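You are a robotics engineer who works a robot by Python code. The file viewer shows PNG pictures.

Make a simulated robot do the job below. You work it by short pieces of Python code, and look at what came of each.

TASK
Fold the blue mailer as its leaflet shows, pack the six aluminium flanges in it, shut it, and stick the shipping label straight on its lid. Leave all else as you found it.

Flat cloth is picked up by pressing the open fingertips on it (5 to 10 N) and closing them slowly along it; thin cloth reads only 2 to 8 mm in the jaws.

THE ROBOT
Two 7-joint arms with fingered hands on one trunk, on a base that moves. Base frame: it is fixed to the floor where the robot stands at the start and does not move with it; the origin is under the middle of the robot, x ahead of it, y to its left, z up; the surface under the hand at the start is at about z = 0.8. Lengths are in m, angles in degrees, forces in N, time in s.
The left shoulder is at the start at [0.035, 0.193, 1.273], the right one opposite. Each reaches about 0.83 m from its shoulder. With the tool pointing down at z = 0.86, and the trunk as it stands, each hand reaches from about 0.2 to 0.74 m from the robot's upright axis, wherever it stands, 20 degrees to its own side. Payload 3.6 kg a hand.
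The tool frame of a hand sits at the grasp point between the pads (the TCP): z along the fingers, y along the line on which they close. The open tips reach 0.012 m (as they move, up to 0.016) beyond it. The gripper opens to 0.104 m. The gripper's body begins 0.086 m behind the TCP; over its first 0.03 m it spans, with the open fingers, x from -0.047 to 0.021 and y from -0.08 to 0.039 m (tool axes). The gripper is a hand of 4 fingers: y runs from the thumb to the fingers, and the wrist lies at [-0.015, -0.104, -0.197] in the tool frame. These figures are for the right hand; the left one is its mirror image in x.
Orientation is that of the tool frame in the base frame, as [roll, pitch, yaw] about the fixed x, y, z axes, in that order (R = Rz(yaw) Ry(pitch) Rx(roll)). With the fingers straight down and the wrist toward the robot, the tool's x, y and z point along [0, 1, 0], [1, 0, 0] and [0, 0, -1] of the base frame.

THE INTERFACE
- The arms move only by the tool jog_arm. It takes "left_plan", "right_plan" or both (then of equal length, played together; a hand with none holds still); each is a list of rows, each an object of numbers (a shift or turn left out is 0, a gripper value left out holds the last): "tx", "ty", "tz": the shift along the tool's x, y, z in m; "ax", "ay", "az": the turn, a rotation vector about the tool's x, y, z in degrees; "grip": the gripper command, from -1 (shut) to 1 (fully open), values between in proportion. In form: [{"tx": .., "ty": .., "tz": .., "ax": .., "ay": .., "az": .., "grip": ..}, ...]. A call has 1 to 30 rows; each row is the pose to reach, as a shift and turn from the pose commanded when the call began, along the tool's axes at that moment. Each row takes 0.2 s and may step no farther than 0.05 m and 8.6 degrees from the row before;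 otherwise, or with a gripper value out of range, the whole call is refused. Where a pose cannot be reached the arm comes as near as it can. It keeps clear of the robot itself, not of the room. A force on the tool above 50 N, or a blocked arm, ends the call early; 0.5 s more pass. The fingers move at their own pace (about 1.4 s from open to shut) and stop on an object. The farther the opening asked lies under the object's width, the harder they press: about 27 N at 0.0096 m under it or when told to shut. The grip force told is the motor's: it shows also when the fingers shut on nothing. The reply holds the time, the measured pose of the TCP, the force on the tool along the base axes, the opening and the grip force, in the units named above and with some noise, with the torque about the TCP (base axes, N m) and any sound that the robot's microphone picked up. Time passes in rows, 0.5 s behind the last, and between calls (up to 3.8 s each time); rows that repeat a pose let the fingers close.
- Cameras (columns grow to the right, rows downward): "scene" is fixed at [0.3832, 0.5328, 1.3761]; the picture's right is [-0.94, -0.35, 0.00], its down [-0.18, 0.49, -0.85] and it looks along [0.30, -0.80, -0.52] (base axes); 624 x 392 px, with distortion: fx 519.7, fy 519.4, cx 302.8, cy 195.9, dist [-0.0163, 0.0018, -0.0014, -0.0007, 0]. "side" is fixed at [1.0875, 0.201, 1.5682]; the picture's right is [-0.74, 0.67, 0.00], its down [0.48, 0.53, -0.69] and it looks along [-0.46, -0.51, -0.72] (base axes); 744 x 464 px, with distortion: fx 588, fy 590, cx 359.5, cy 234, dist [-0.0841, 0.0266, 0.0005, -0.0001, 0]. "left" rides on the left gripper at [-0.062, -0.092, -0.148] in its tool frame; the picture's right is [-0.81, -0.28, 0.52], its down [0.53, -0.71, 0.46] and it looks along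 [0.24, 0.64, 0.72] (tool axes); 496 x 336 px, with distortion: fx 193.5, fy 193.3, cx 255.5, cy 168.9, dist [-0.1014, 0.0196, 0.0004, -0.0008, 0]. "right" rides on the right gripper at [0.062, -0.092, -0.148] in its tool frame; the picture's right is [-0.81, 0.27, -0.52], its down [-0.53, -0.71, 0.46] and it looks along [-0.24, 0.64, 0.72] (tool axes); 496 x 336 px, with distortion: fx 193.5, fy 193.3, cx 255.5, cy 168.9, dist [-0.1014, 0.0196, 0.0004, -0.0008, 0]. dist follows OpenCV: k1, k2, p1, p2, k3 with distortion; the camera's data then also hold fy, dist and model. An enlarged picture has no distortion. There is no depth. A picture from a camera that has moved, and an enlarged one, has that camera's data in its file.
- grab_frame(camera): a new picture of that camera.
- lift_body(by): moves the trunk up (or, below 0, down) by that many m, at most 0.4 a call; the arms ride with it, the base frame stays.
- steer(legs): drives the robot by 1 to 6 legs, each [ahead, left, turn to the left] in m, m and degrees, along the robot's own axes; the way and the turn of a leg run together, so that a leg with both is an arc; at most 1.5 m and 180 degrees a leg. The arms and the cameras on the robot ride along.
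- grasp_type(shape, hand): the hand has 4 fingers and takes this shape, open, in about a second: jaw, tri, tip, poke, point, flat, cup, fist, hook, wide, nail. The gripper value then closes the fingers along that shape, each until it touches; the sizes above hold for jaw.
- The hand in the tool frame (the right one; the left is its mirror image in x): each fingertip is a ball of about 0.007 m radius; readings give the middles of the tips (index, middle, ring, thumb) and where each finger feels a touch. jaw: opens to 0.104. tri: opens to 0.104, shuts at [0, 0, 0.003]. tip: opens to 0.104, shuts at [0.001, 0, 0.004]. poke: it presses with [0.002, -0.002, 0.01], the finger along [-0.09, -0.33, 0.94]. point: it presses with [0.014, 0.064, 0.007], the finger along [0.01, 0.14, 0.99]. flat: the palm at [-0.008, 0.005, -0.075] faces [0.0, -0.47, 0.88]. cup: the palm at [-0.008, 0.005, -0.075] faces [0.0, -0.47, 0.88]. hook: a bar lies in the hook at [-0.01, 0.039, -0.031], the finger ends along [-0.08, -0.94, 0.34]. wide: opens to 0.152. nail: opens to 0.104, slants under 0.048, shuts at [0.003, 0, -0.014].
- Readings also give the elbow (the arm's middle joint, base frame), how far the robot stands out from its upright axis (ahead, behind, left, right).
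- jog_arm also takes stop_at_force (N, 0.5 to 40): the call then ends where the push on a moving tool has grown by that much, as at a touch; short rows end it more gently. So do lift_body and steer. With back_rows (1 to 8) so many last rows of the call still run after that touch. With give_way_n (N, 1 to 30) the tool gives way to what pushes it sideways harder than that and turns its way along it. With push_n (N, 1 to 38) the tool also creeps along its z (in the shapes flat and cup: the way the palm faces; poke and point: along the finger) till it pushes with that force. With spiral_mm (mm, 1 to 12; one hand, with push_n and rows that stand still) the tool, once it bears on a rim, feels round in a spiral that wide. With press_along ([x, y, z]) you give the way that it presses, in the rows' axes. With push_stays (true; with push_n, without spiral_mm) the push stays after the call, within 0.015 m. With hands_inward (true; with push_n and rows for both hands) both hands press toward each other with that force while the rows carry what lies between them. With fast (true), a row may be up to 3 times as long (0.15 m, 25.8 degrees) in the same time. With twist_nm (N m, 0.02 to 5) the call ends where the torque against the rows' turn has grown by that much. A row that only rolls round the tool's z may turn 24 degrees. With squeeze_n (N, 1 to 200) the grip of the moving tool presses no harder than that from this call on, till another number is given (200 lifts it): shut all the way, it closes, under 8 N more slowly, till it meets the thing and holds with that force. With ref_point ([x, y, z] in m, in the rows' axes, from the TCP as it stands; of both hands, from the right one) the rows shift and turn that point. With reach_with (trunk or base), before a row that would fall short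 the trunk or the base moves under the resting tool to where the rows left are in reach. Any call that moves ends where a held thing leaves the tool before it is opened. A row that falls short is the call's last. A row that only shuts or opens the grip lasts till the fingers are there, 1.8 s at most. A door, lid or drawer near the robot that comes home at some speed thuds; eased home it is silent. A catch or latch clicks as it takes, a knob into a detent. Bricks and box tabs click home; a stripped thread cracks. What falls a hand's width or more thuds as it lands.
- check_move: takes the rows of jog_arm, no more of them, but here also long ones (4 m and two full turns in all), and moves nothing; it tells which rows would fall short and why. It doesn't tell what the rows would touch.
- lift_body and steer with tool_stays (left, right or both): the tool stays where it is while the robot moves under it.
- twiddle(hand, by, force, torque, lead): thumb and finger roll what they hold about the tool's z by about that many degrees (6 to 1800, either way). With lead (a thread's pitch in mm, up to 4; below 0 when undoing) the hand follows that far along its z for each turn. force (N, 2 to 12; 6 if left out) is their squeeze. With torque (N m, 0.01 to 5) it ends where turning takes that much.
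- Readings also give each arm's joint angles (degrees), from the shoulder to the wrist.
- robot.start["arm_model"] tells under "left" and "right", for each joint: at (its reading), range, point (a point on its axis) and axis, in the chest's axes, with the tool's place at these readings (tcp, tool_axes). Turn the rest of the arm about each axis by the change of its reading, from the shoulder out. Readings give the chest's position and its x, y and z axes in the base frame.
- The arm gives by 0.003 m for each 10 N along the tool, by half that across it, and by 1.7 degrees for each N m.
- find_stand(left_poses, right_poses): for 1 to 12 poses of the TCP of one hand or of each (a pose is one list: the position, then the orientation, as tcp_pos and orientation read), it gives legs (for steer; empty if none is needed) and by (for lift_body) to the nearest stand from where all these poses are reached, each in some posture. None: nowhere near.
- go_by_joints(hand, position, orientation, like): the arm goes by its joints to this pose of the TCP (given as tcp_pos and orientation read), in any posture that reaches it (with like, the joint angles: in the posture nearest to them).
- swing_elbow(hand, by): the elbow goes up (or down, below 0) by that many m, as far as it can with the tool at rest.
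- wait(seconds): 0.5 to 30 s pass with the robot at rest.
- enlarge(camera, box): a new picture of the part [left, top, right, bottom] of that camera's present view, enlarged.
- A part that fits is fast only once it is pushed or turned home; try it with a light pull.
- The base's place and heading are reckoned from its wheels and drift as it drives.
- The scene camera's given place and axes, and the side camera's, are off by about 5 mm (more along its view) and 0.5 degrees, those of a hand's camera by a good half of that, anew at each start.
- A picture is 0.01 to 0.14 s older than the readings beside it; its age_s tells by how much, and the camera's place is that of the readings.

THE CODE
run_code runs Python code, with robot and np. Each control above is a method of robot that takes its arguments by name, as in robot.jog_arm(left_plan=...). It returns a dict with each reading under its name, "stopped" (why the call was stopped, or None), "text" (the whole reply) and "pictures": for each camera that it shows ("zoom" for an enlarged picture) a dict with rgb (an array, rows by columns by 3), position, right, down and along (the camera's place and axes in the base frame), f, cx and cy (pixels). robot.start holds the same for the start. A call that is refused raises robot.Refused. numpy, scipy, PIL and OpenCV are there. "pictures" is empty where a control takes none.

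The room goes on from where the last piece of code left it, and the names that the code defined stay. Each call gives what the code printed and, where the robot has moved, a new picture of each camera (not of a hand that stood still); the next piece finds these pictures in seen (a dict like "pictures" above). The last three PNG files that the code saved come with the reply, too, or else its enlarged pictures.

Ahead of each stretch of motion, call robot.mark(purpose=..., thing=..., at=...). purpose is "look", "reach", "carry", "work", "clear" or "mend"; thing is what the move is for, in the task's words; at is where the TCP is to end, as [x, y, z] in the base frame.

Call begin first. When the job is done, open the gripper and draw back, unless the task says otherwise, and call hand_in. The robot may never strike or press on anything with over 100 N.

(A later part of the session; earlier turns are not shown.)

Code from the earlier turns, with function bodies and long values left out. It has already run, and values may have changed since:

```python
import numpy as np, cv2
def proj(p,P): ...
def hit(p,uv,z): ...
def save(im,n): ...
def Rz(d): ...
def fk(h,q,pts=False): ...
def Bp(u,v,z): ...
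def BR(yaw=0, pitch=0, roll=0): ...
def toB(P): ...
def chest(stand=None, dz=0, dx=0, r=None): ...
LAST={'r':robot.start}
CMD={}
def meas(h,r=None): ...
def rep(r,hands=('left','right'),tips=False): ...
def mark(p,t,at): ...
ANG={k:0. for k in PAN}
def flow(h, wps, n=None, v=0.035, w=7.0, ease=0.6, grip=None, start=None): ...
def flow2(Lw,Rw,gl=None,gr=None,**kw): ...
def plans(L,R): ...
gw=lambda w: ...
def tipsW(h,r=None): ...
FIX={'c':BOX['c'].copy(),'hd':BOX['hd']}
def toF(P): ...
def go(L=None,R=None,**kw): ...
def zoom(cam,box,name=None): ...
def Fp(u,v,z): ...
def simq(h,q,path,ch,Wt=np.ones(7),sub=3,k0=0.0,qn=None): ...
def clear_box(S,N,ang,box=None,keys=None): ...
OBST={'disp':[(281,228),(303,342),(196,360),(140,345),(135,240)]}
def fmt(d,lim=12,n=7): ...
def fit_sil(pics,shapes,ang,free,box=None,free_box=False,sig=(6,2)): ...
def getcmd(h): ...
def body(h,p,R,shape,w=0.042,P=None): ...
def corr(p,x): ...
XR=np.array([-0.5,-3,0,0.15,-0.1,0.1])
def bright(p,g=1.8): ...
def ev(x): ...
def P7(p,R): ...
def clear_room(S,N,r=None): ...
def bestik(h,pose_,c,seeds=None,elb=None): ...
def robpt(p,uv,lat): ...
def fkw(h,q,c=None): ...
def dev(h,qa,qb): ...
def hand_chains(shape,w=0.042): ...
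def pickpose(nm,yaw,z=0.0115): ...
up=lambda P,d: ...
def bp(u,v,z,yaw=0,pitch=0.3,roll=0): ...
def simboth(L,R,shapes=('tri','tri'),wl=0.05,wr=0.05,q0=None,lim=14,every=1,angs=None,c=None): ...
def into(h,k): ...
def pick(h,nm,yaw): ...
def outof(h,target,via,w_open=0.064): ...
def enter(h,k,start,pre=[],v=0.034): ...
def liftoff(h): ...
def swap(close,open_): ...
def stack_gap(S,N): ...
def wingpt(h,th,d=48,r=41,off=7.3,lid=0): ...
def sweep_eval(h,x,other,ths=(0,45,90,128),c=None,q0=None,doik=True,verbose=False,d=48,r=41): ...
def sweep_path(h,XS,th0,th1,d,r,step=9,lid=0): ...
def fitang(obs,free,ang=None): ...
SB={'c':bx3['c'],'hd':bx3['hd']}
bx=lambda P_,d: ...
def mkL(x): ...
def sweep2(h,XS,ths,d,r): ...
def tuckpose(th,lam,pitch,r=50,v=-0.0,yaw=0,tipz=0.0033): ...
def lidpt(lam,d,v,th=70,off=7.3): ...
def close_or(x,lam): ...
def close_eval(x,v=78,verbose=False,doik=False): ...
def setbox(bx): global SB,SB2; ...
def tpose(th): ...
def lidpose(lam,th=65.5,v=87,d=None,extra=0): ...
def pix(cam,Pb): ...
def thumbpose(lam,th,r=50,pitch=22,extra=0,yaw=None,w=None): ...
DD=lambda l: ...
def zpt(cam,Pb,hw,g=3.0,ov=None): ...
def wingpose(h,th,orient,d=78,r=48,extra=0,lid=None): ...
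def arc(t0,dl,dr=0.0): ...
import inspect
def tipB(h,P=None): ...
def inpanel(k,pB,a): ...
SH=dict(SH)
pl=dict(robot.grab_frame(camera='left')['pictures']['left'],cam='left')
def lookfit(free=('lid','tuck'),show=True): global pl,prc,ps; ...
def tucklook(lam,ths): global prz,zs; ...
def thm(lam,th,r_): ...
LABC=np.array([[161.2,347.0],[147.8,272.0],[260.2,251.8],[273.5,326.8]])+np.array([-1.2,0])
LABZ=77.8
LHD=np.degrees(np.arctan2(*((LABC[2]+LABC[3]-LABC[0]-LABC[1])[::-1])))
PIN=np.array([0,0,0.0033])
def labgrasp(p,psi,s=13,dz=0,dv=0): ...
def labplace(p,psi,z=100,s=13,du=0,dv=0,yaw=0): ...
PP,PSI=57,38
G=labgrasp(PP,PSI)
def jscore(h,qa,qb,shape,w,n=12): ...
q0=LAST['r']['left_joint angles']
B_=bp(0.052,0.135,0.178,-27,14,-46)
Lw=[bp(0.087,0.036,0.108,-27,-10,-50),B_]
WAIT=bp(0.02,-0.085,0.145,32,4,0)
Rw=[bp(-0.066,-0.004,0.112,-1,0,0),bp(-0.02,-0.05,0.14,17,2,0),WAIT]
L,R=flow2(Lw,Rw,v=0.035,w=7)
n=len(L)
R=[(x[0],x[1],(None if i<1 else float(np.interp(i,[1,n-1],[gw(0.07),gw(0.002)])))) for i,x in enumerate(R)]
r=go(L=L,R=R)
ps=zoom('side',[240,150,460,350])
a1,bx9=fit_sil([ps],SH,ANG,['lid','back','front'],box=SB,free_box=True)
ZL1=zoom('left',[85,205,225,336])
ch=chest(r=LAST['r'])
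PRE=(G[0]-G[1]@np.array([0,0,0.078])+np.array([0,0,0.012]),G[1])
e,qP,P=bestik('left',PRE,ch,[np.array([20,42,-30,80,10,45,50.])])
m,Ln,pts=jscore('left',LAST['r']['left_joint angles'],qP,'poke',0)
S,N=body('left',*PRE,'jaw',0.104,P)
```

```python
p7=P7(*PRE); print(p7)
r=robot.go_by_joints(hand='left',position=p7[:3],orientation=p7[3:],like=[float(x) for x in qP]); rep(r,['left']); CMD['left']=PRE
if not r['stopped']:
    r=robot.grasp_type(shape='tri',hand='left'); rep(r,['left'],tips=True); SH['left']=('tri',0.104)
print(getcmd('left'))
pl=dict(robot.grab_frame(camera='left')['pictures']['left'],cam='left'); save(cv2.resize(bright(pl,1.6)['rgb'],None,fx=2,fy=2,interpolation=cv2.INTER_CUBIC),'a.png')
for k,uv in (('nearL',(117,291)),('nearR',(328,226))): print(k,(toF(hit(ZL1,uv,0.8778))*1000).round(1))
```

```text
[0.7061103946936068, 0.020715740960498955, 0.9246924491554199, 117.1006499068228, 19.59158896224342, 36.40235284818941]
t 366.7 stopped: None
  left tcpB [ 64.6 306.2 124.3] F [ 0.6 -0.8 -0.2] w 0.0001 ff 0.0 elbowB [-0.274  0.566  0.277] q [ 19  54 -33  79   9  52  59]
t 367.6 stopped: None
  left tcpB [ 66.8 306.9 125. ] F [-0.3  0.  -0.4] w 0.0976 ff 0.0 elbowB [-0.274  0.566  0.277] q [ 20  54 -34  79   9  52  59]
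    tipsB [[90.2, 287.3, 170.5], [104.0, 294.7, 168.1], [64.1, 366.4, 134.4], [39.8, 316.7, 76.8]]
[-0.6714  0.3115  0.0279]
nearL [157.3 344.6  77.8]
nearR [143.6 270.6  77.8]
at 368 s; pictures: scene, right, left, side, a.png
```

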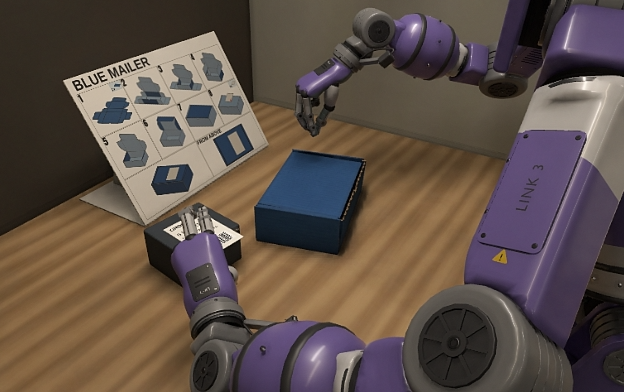

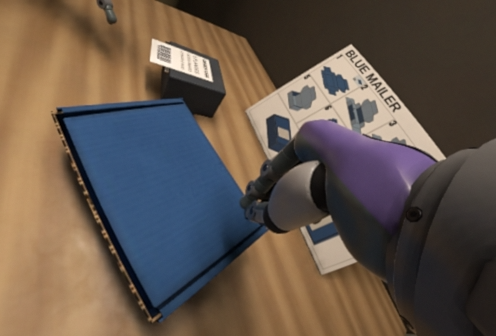

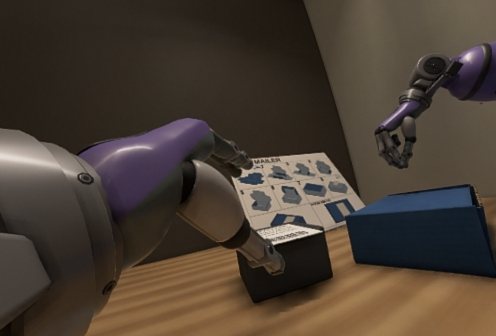

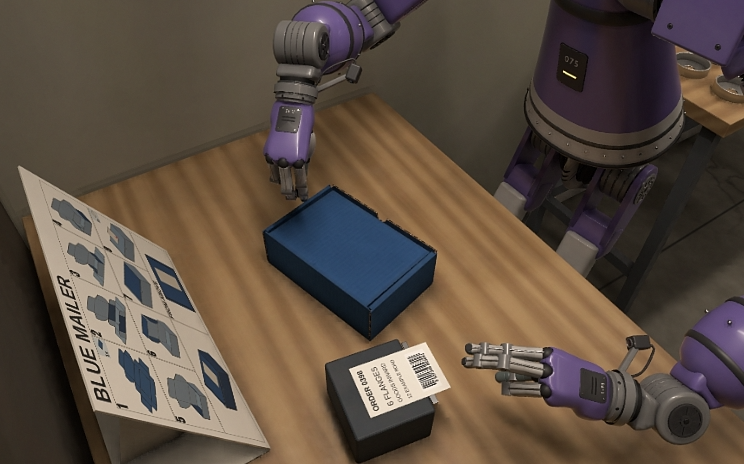

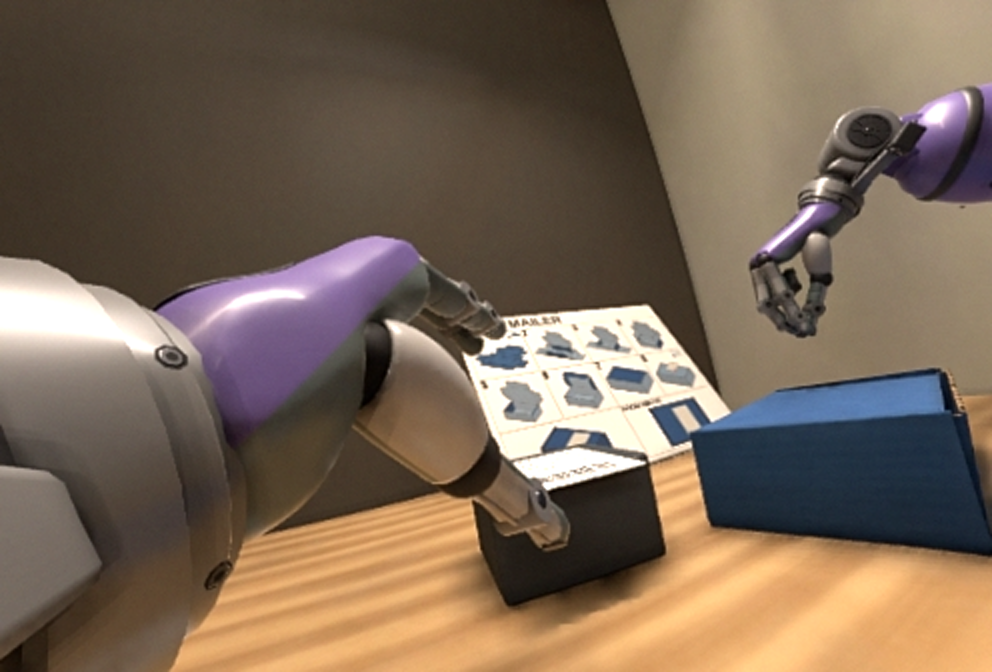

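```python
ZL2=zoom('left',[235,205,345,280])
cor=np.array([Fp(u/1000,v/1000,LABZ/1000) for u,v in LABC])
im=cv2.resize(bright(ZL2,1.5)['rgb'],None,fx=2,fy=2,interpolation=cv2.INTER_CUBIC)
for u,v in (proj(ZL2,np.vstack([cor,tipsW('left')]))+0.5)*2-0.5: cv2.circle(im,(int(u),int(v)),4,(255,0,0),1)
save(im,'a.png')
zb=zoom('left',[400,170,496,285]); save(cv2.resize(bright(zb,2.5)['rgb'],None,fx=2,fy=2,interpolation=cv2.INTER_CUBIC),'b.png')
zs=zoom('side',[400,310,550,410]); im=bright(zs,1.4)['rgb'].copy()
for u,v in proj(zs,np.vstack([cor,tipsW('left')])): cv2.circle(im,(int(u),int(v)),3,(255,0,0),1)
for t_ in tipsW('left')[[0,1,3]]:
    u,v=proj(zs,t_)[0]; cv2.circle(im,(int(u),int(v)),int(0.007*zs['f']/((t_-zs['position'])@zs['along'])),(0,255,0),1)
save(im,'c.png')
```

```text
at 368 s; pictures: a.png, b.png, c.png
```

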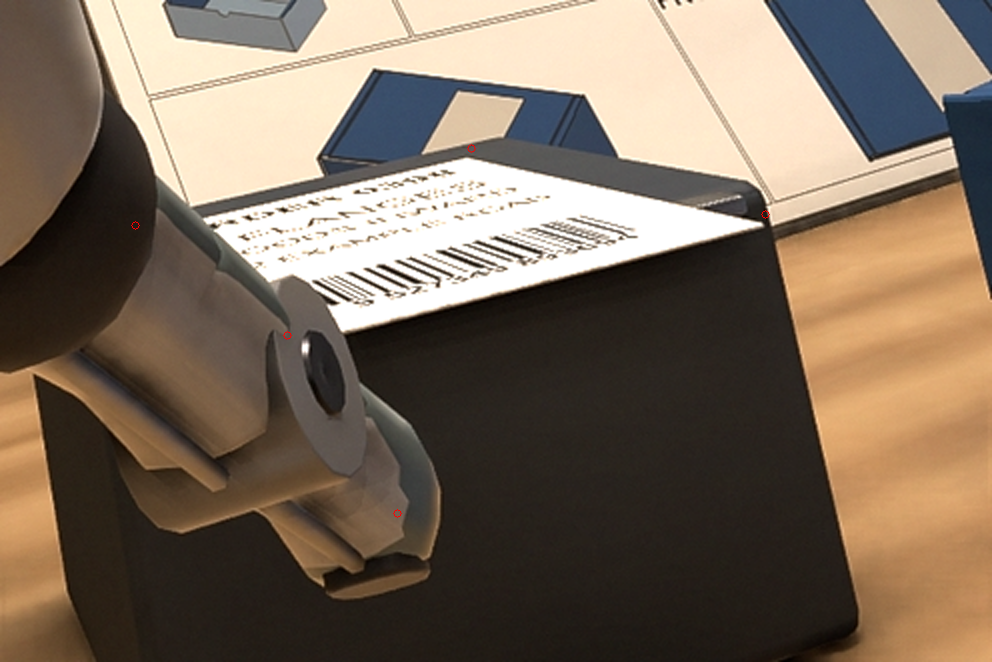

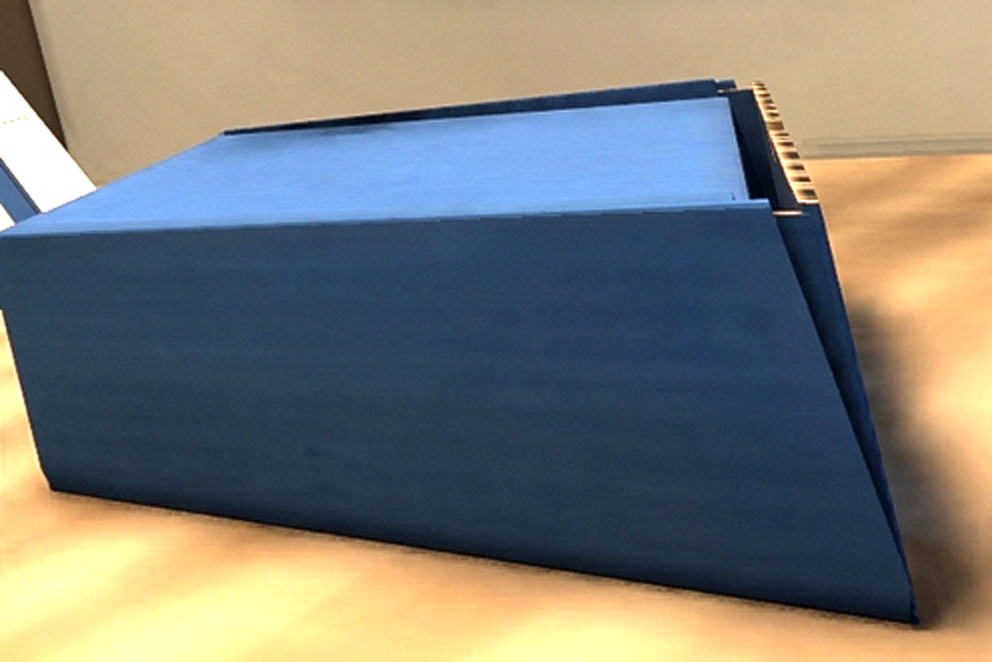

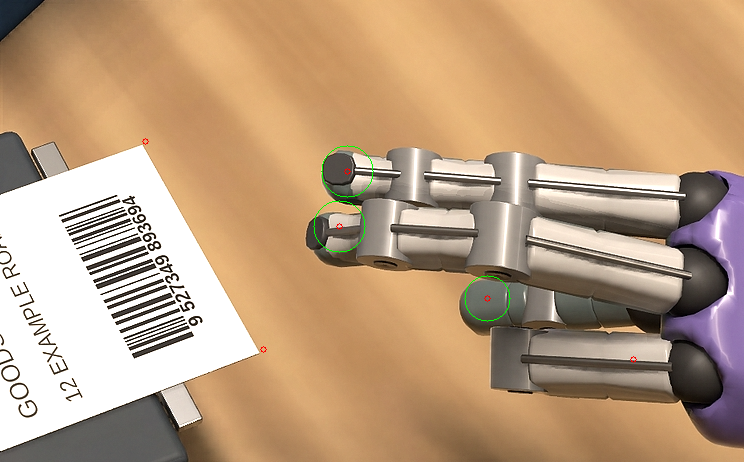

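```python
G=labgrasp(PP,PSI,s=12,dz=-0.8,dv=-0.5)
zt=G[1][:,2]; zh=np.array([zt[0],zt[1],0]); zh/=np.linalg.norm(zh)
Lw=[(G[0]-zh*0.036+np.array([0,0,0.012]),G[1]),(G[0]-zh*0.015+np.array([0,0,0.002]),G[1]),G]
L=flow('left',Lw,n=8,grip=gw(0.028))
OBST['disp']=[(281,228),(303,342),(196,360),(188,356),(170,256),(176,247)]
qq=simboth(L,None,shapes=('tri','tri'),wl=np.interp(np.arange(8),[0,5],[0.095,0.028]),wr=0.002,lim=20)
```

```text
0 hh328 L [ 67 304 119] [ 20  53 -34  78   8  52  59] e0 elb [-270  522  272]  
        R [ 21 -85 145] [ 37  40 -23 113  52 -71  -7] e0 elb [-113 -281  247] 
1 hh324 L [ 70 297 111] [ 22  52 -35  76   8  53  59] e0 elb [-265  517  266]  
        R [ 21 -85 145] [ 37  40 -23 113  52 -71  -7] e0 elb [-113 -281  247] 
2 hh319 L [ 73 289 102] [ 23  50 -36  74   7  53  58] e0 elb [-258  509  258]  
        R [ 21 -85 145] [ 37  40 -23 113  52 -71  -7] e0 elb [-113 -281  247] 
3 hh313 L [ 76 279  93] [ 24  47 -37  72   6  53  58] e0 elb [-251  502  251]  
        R [ 21 -85 145] [ 37  40 -23 113  52 -71  -7] e0 elb [-113 -281  247] 
4 hh307 L [ 81 268  86] [ 26  45 -38  70   5  53  58] e0 elb [-244  494  244] label/middle2:16 disp/middle2:18 
        R [ 21 -85 145] [ 37  40 -23 113  52 -71  -7] e0 elb [-113 -281  247] 
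5 hh300 L [ 85 257  81] [ 27  43 -39  68   4  52  58] e0 elb [-237  487  239] label/middle2:5 disp/middle2:7 label/index2:12 
        R [ 21 -85 145] [ 37  40 -23 113  52 -71  -7] e0 elb [-113 -281  247] 
6 hh292 L [ 89 248  79] [ 28  42 -39  68   4  52  57] e0 elb [-232  482  236] disp/middle2:2 label/middle2:4 label/ring1:5 
        R [ 21 -85 145] [ 37  40 -23 113  52 -71  -7] e0 elb [-113 -281  247] 
7 hh287 L [ 91 241  78] [ 29  41 -40  68   3  51  57] e0 elb [-229  479  234] disp/middle2:1 label/ring1:2 label/ring2:2 
        R [ 21 -85 145] [ 37  40 -23 113  52 -71  -7] e0 elb [-113 -281  247]
at 368 s; pictures: none, as the robot has not moved
```

```python
DV=7
G=labgrasp(PP,PSI,s=12,dz=-0.8,dv=DV)
Lw=[(G[0]-zh*0.036+np.array([0,0,0.012]),G[1]),(G[0]-zh*0.015+np.array([0,0,0.002]),G[1]),G]
L=flow('left',Lw,n=9,grip=gw(0.028))
mark('reach','shipping label',G[0])
r=go(L=L); SH['left']=('tri',0.028)
def lablook():
    zl=zoom('left',[190,150,340,270]); save(cv2.resize(bright(zl,1.6)['rgb'],None,fx=2,fy=2,interpolation=cv2.INTER_CUBIC),'a.png')
    p_=meas('left')[0]
    u,v=proj(dict(seen['side']),p_)[0]; zs=zoom('side',[max(0,u-95),max(0,min(464,v+50)-100),min(744,u+55),min(464,v+50)]); save(bright(zs,1.3)['rgb'],'b.png')
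    return zl,zs
zl,zs=lablook()
zr=zoom('right',[115,20,235,110]); save(cv2.resize(bright(zr,1.8)['rgb'],None,fx=2,fy=2,interpolation=cv2.INTER_CUBIC),'c.png')
print([(toF(t_)*1000).round(1).tolist() for t_ in tipsW('left')])
```

```text
t 370.0 stopped: None
  left tcpB [ 95.2 246.3  78.1] F [ 0.6 -0.1 -0.4] w 0.0278 ff 0.1 elbowB [-0.238  0.507  0.238] q [ 30  41 -40  65   3  53  58]
    tipsB [[99.6, 234.2, 96.7], [114.1, 242.8, 90.9], [93.2, 305.8, 87.4], [85.1, 248.9, 58.3]]
   | left joints allow a turn about the tool's z of: [250.0, -230.0]
[[173.2, 304.4, 96.7], [185.0, 316.6, 90.9], [148.2, 371.9, 87.4], [155.4, 314.8, 58.3]]
at 370 s; pictures: scene, left, side, a.png, b.png, c.png
```

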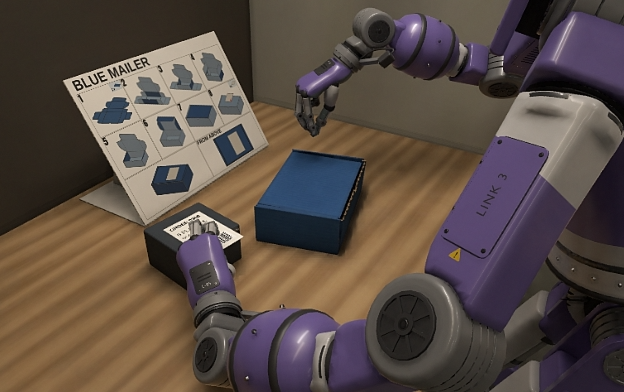

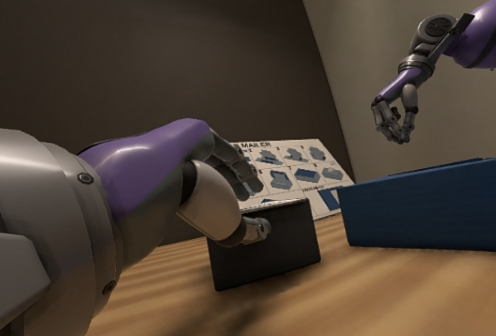

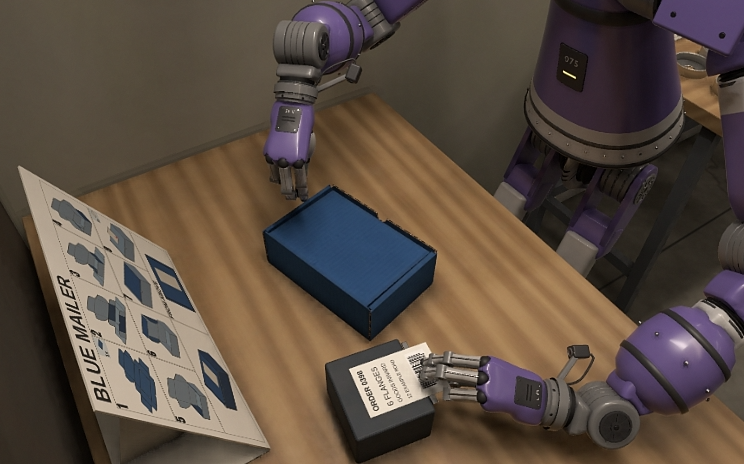

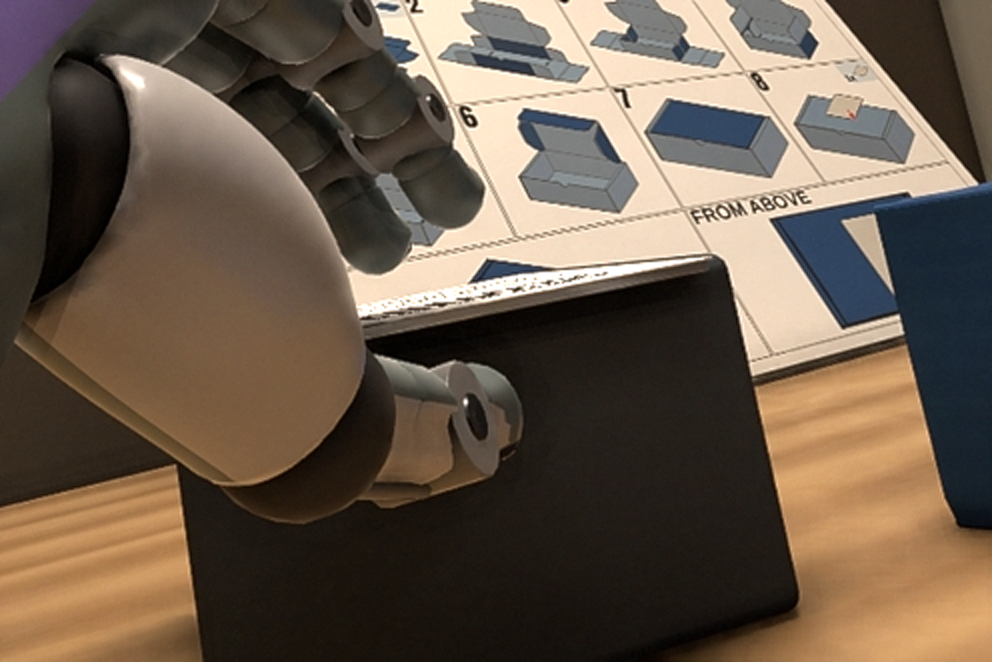

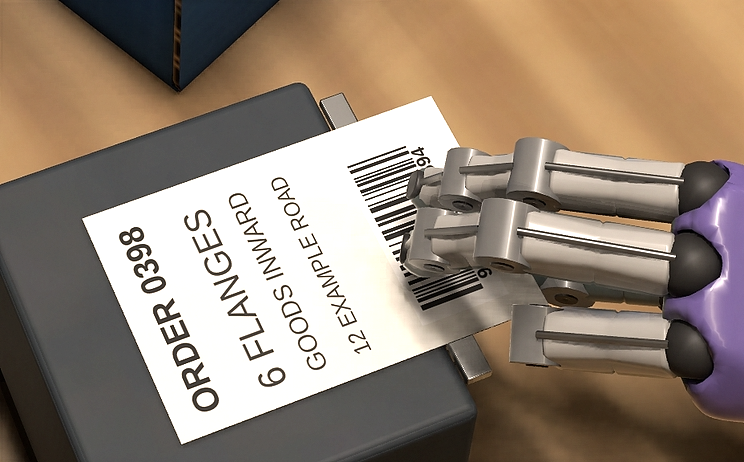

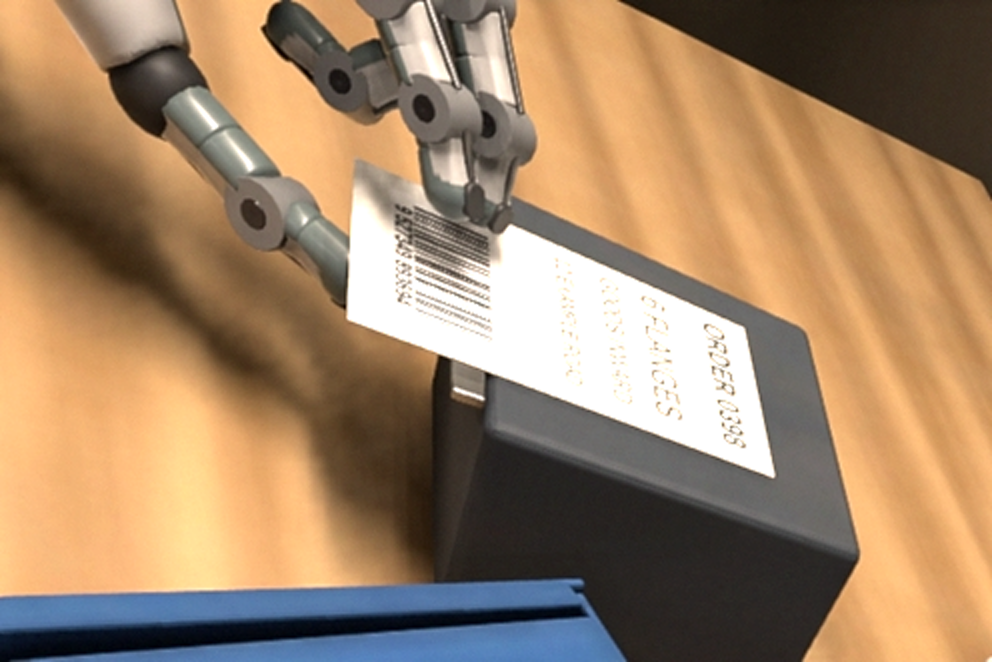

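```python
G2=up(G,0.004)
L=flow('left',[G2],n=3,grip=-1)+[(G2[0],G2[1],-1)]*2
mark('reach','shipping label',G2[0])
r=go(L=L,squeeze_n=9); SH['left']=('tri',0.0)
zl,zs=lablook()
zr=zoom('right',[115,20,235,110]); save(cv2.resize(bright(zr,1.5)['rgb'],None,fx=2,fy=2,interpolation=cv2.INTER_CUBIC),'c.png')
print(r['left_fingertips'])
```

```text
t 371.4 stopped: None
  left tcpB [ 95.2 247.4  81. ] F [ 0.2  1.2 -0.1] w 0.0067 ff 9.3 elbowB [-0.24   0.508  0.237] q [ 29  42 -40  66   3  52  58]
    tipsB [[92.4, 239.0, 85.9], [108.0, 246.3, 82.9], [93.6, 307.4, 90.5], [89.7, 248.4, 70.3]]
   | left_mean force: [0.05, -0.05, -0.11]
   | left_touch: [-, [0.0118, 0.0047, 0.0112], -, [-0.0017, -0.0076, -0.0061]]
   | right_mean force: [0.12, 0.2, -0.31]
   | left joints allow a turn about the tool's z of: [250.0, -230.0]
[[-0.008, 0.0047, 0.004], [0.0091, 0.0081, 0.0043], [0.0249, -0.007, -0.055], [-0.0003, -0.0119, 0.002]]
at 371 s; pictures: scene, left, side, a.png, b.png, c.png
```

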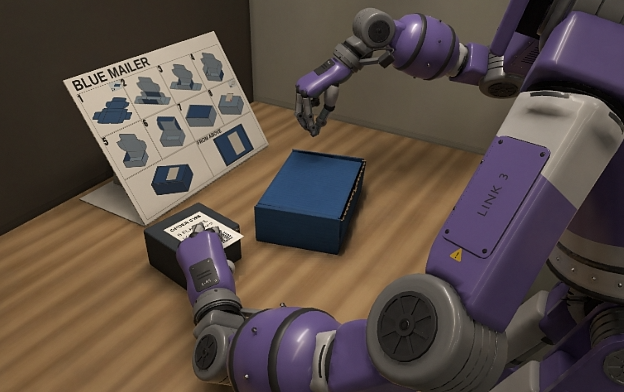

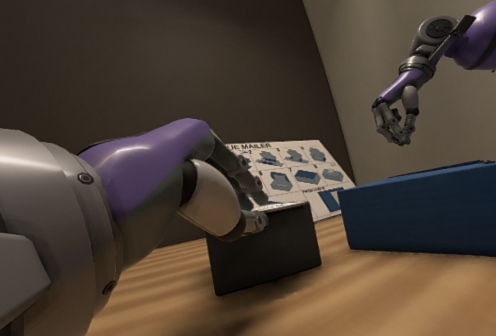

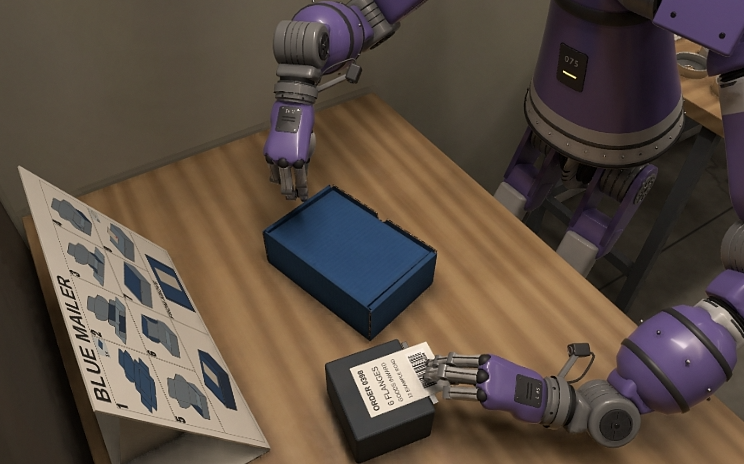

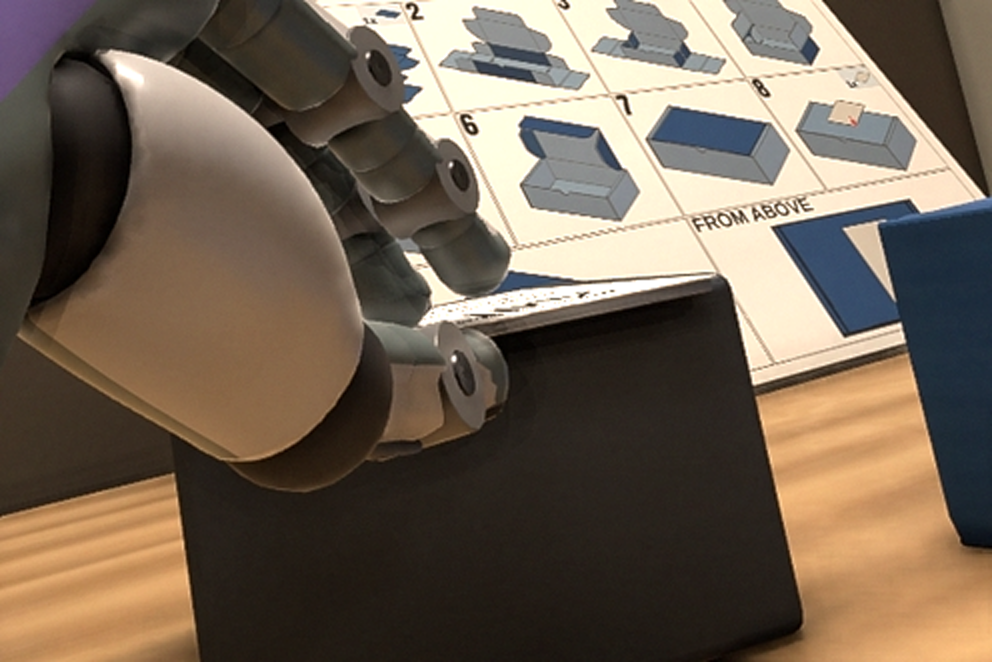

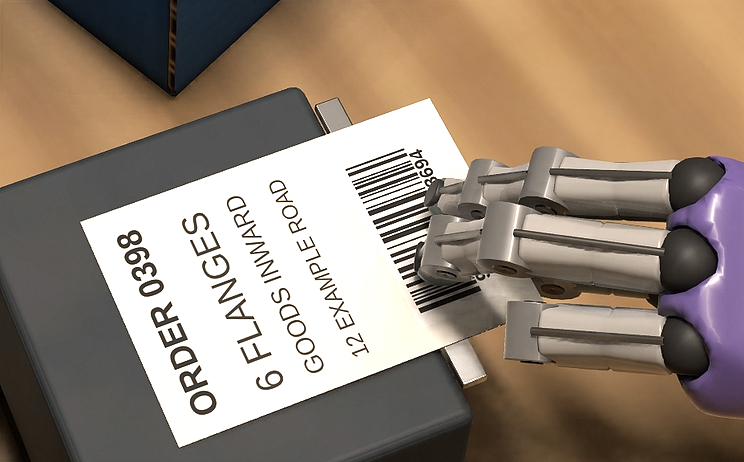

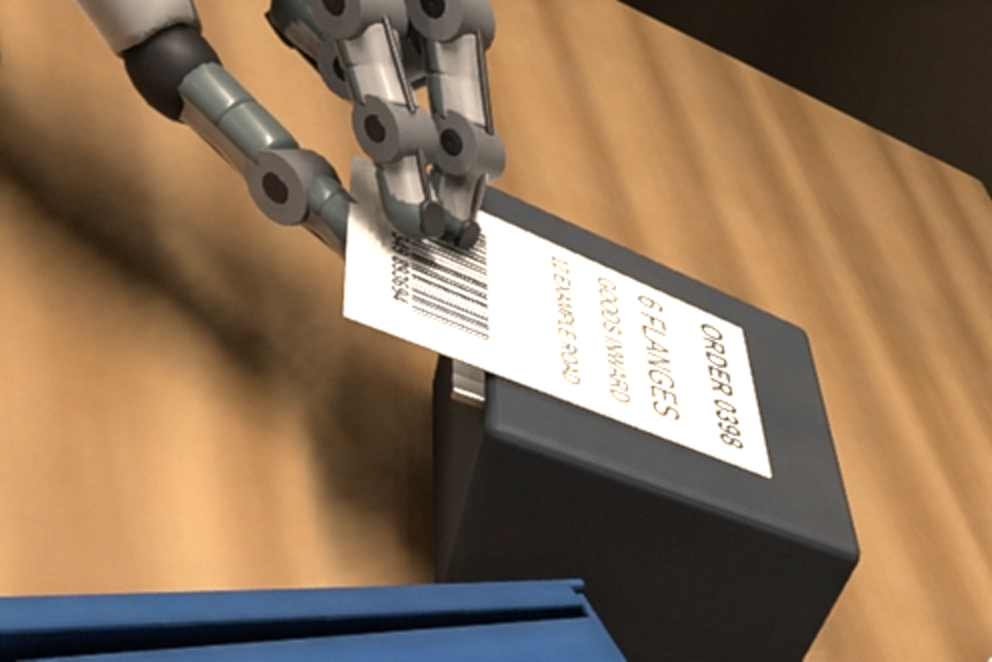

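```python
eL=Rz(FIX['hd']+LHD)@np.array([1.,0,0])
P_=(G2[0]+np.array([0,0,0.022])+eL*0.002,G2[1])
L=flow('left',[P_],n=5,ease=0.3)
mark('carry','shipping label',P_[0])
r=go(L=L,stop_at_force=7)
zl,zs=lablook()
zr=zoom('right',[115,10,235,100]); save(cv2.resize(bright(zr,1.5)['rgb'],None,fx=2,fy=2,interpolation=cv2.INTER_CUBIC),'c.png')
print(r['left_fingertips'])
```

```text
t 372.8 stopped: None
  left tcpB [ 97.  247.2 104.9] F [-0.4 -0.1 -0.5] w 0.0012 ff 9.4 elbowB [-0.242  0.524  0.246] q [ 28  45 -39  72   4  48  59]
    tipsB [[92.2, 239.8, 107.9], [106.6, 247.0, 104.7], [92.8, 317.0, 121.2], [92.7, 247.5, 97.2]]
   | left_touch: [[-0.0066, -0.0032, 0.0041], [0.0088, 0.0012, 0.004], -, [-0.0008, -0.0035, 0.0002]]
   | left joints allow a turn about the tool's z of: [260.0, -220.0]
[[-0.0085, 0.0019, 0.0034], [0.0077, 0.0046, 0.0034], [0.0252, -0.0049, -0.067], [-0.0007, -0.0086, 0.0017]]
at 373 s; pictures: scene, left, side, a.png, b.png, c.png
```

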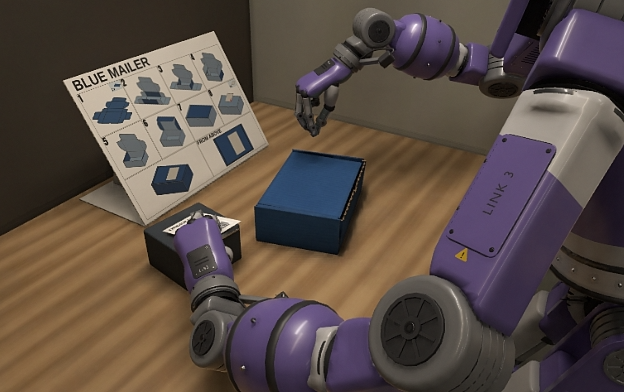

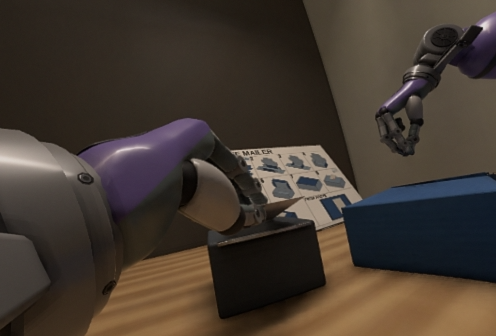

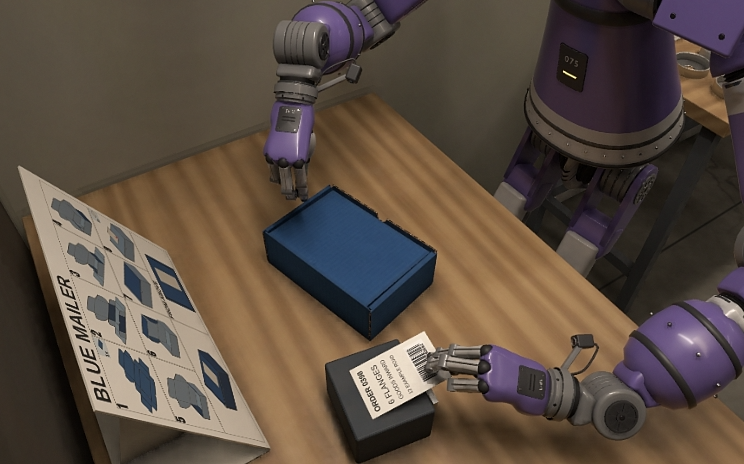

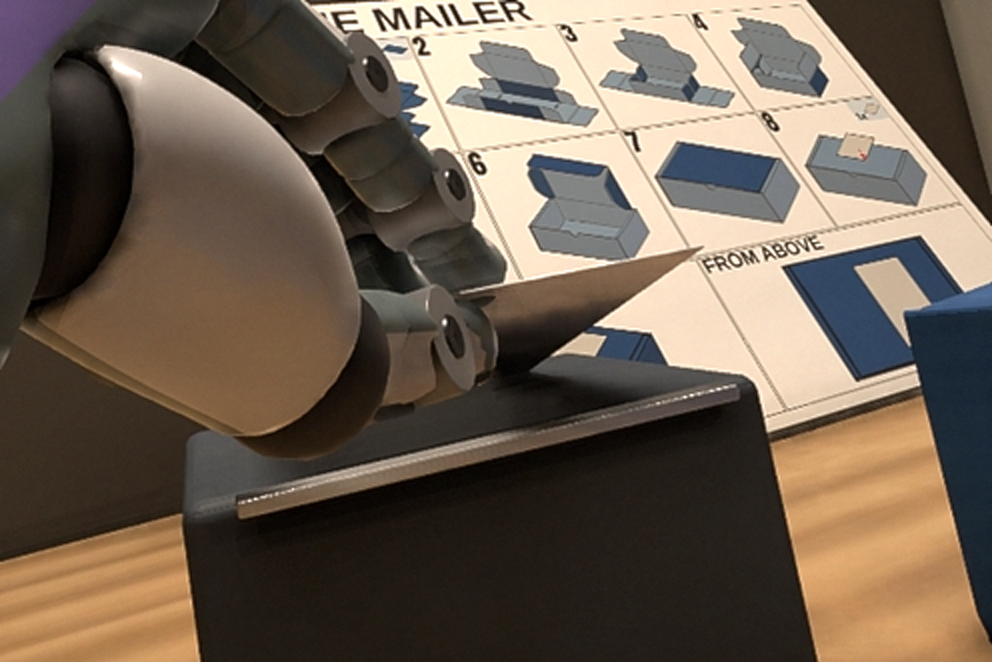

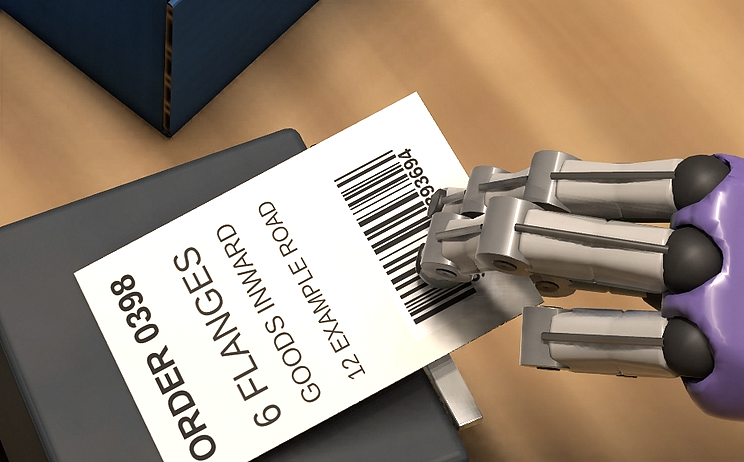

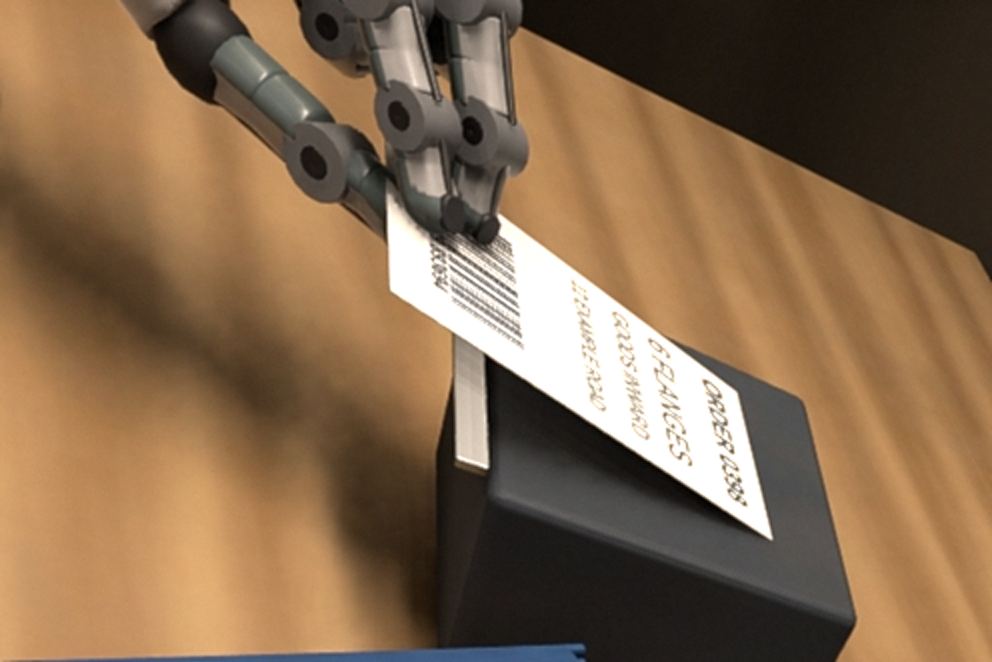

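```python
def labplace(p,z,uP,vP=-20+DV,yaw=0,roll=-PSI):
    R=BR(yaw,p,roll); return (Bp(uP/1000,vP/1000,z/1000)-R@PIN,R)
C0=CMD['left']
w1=(C0[0]+np.array([0,0,0.045])+eL*0.006,C0[1])
w2=labplace(59,178,70,185,yaw=-19)
w3=labplace(62,175,5,70,yaw=-7)
HOV=labplace(64,150,-36)
L=flow('left',[w1,w2,w3,HOV],v=0.032); print(len(L))
qq=simboth(L,None,shapes=('tri','tri'),wl=0.0,wr=0.002,lim=25)
print(robot.check_move(**plans(L,None))['text'][:600])
```

```text
12
0 hh288 L [100 247 123] [ 28  47 -38  77   5  45  60] e0 elb [-236  501  253]  
        R [ 21 -85 145] [ 37  40 -23 113  52 -71  -7] e0 elb [-113 -281  247] 
1 hh284 L [102 245 145] [ 28  49 -37  82   6  42  61] e0 elb [-240  510  261]  
        R [ 21 -85 145] [ 37  40 -23 113  52 -71  -7] e0 elb [-113 -281  247] 
2 hh273 L [ 97 235 162] [ 25  50 -34  89   7  36  59] e0 elb [-252  512  261]  
        R [ 21 -85 145] [ 37  40 -23 113  52 -71  -7] e0 elb [-113 -281  247] 
3 hh239 L [ 78 204 177] [ 19  47 -29  99   9  27  52] e0 elb [-271  499  246]  
        R [ 21 -85 145] [ 37  40 -23 113  52 -71  -7] e0 elb [-113 -281  247] 
4 hh206 L [ 60 172 179] [ 13  40 -26 105   8  20  45] e0 elb [-289  471  222]  
        R [ 21 -85 145] [ 37  40 -23 113  52 -71  -7] e0 elb [-113 -281  247] 
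5 hh173 L [ 41 140 179] [  9  32 -24 109   6  15  38] e0 elb [-308  432  197]  
        R [ 21 -85 145] [ 37  40 -23 113  52 -71  -7] e0 elb [-113 -281  247] 
6 hh142 L [ 22 107 178] [  5  23 -23 112   2  12  32] e0 elb [-326  385  178]  
        R [ 21 -85 145] [ 37  40 -23 113  52 -71  -7] e0 elb [-113 -281  247] 
7 hh116 L [  5  76 176] [  1  14 -24 112  -2  11  26] e0 elb [-342  335  167]  
        R [ 21 -85 145] [ 37  40 -23 113  52 -71  -7] e0 elb [-113 -281  247] 
8 hh96 L [-10  47 172] [ -1   6 -25 111  -6  12  20] e0 elb [-354  292  165]  
        R [ 21 -85 145] [ 37  40 -23 113  52 -71  -7] e0 elb [-113 -281  247] 
9 hh81 L [-22  22 165] [ -4  -1 -26 108  -8  15  16] e0 elb [-363  255  168]  
        R [ 21 -85 145] [ 37  40 -23 113  52 -71  -7] e0 elb [-113 -281  247] 
10 hh71 L [-32   3 157] [ -5  -6 -26 104 -10  18  12] e0 elb [-367  227  172]  
        R [ 21 -85 145] [ 37  40 -23 113  52 -71  -7] e0 elb [-113 -281  247] 
11 hh66 L [-38 -11 151] [ -6  -9 -26 101 -11  21  10] e0 elb [-369  209  177]  
        R [ 21 -85 145] [ 37  40 -23 113  52 -71  -7] e0 elb [-113 -281  247] 
every row is in reach
left fingertips at the last pose, as now bent (base frame): [[0.629, -0.314, 0.954], [0.638, -0.3, 0.952], [0.59, -0.248, 0.962], [0.628, -0.307, 0.943]]
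at 373 s; pictures: scene, side
```

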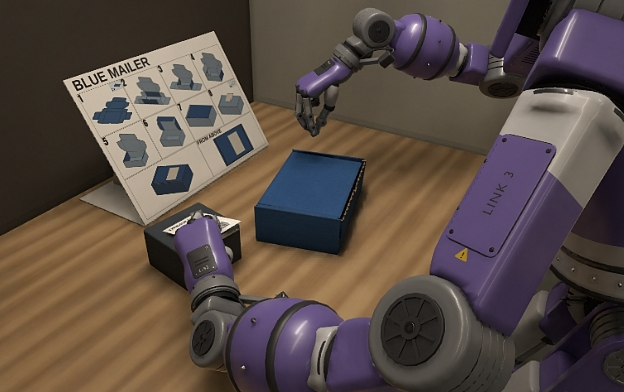

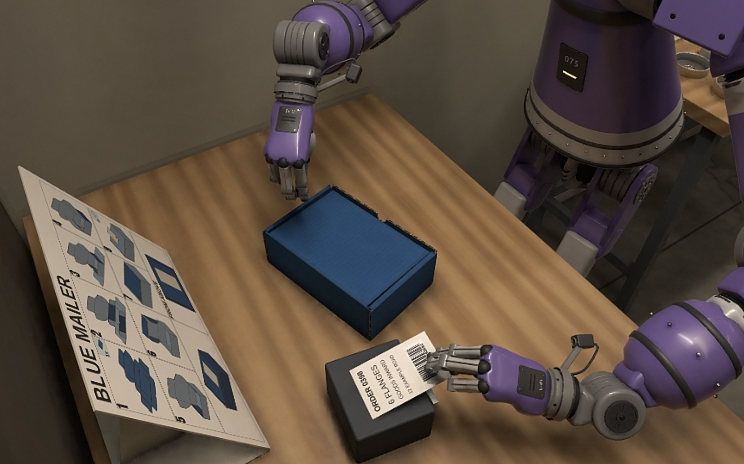

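```python
HOV=labplace(65,156,-36)
L=flow('left',[w1,w2,w3,HOV],n=15)
mark('carry','shipping label',HOV[0])
r=go(L=L)
print(r['left_fingertips'])
ZS=zoom('side',[250,165,430,305]); save(bright(ZS,1.3)['rgb'],'a.png')
ZC=zoom('scene',[250,95,390,205]); save(cv2.resize(bright(ZC,1.5)['rgb'],None,fx=2,fy=2,interpolation=cv2.INTER_CUBIC),'b.png')
ZR=corr(zoom('right',[90,70,330,250]),XR); save(cv2.resize(bright(ZR,1.5)['rgb'],None,fx=2,fy=2,interpolation=cv2.INTER_CUBIC),'c.png')
```

```text
t 377.2 stopped: None
  left tcpB [-37.9 -10.5 156.2] F [-0.  -0.2 -0.1] w 0.0001 ff 8.9 elbowB [-0.317  0.389  0.164] q [ 17  16 -60 101  72  43 -52]
    tipsB [[-39.4, -19.3, 159.0], [-27.6, -5.8, 157.6], [-72.7, 49.6, 168.5], [-40.7, -12.1, 148.0]]
   | left_touch: [[-0.0071, -0.0019, 0.0033], [0.0089, -0.0007, 0.0025], -, [-0.0007, -0.0016, 0.0029]]
   | left joints allow a turn about the tool's z of: [290.0, -30.0]
[[-0.0085, 0.0019, 0.0034], [0.0091, 0.0056, 0.0039], [0.0245, -0.0038, -0.0661], [-0.0007, -0.0086, 0.0017]]
at 377 s; pictures: scene, left, side, a.png, b.png, c.png
```

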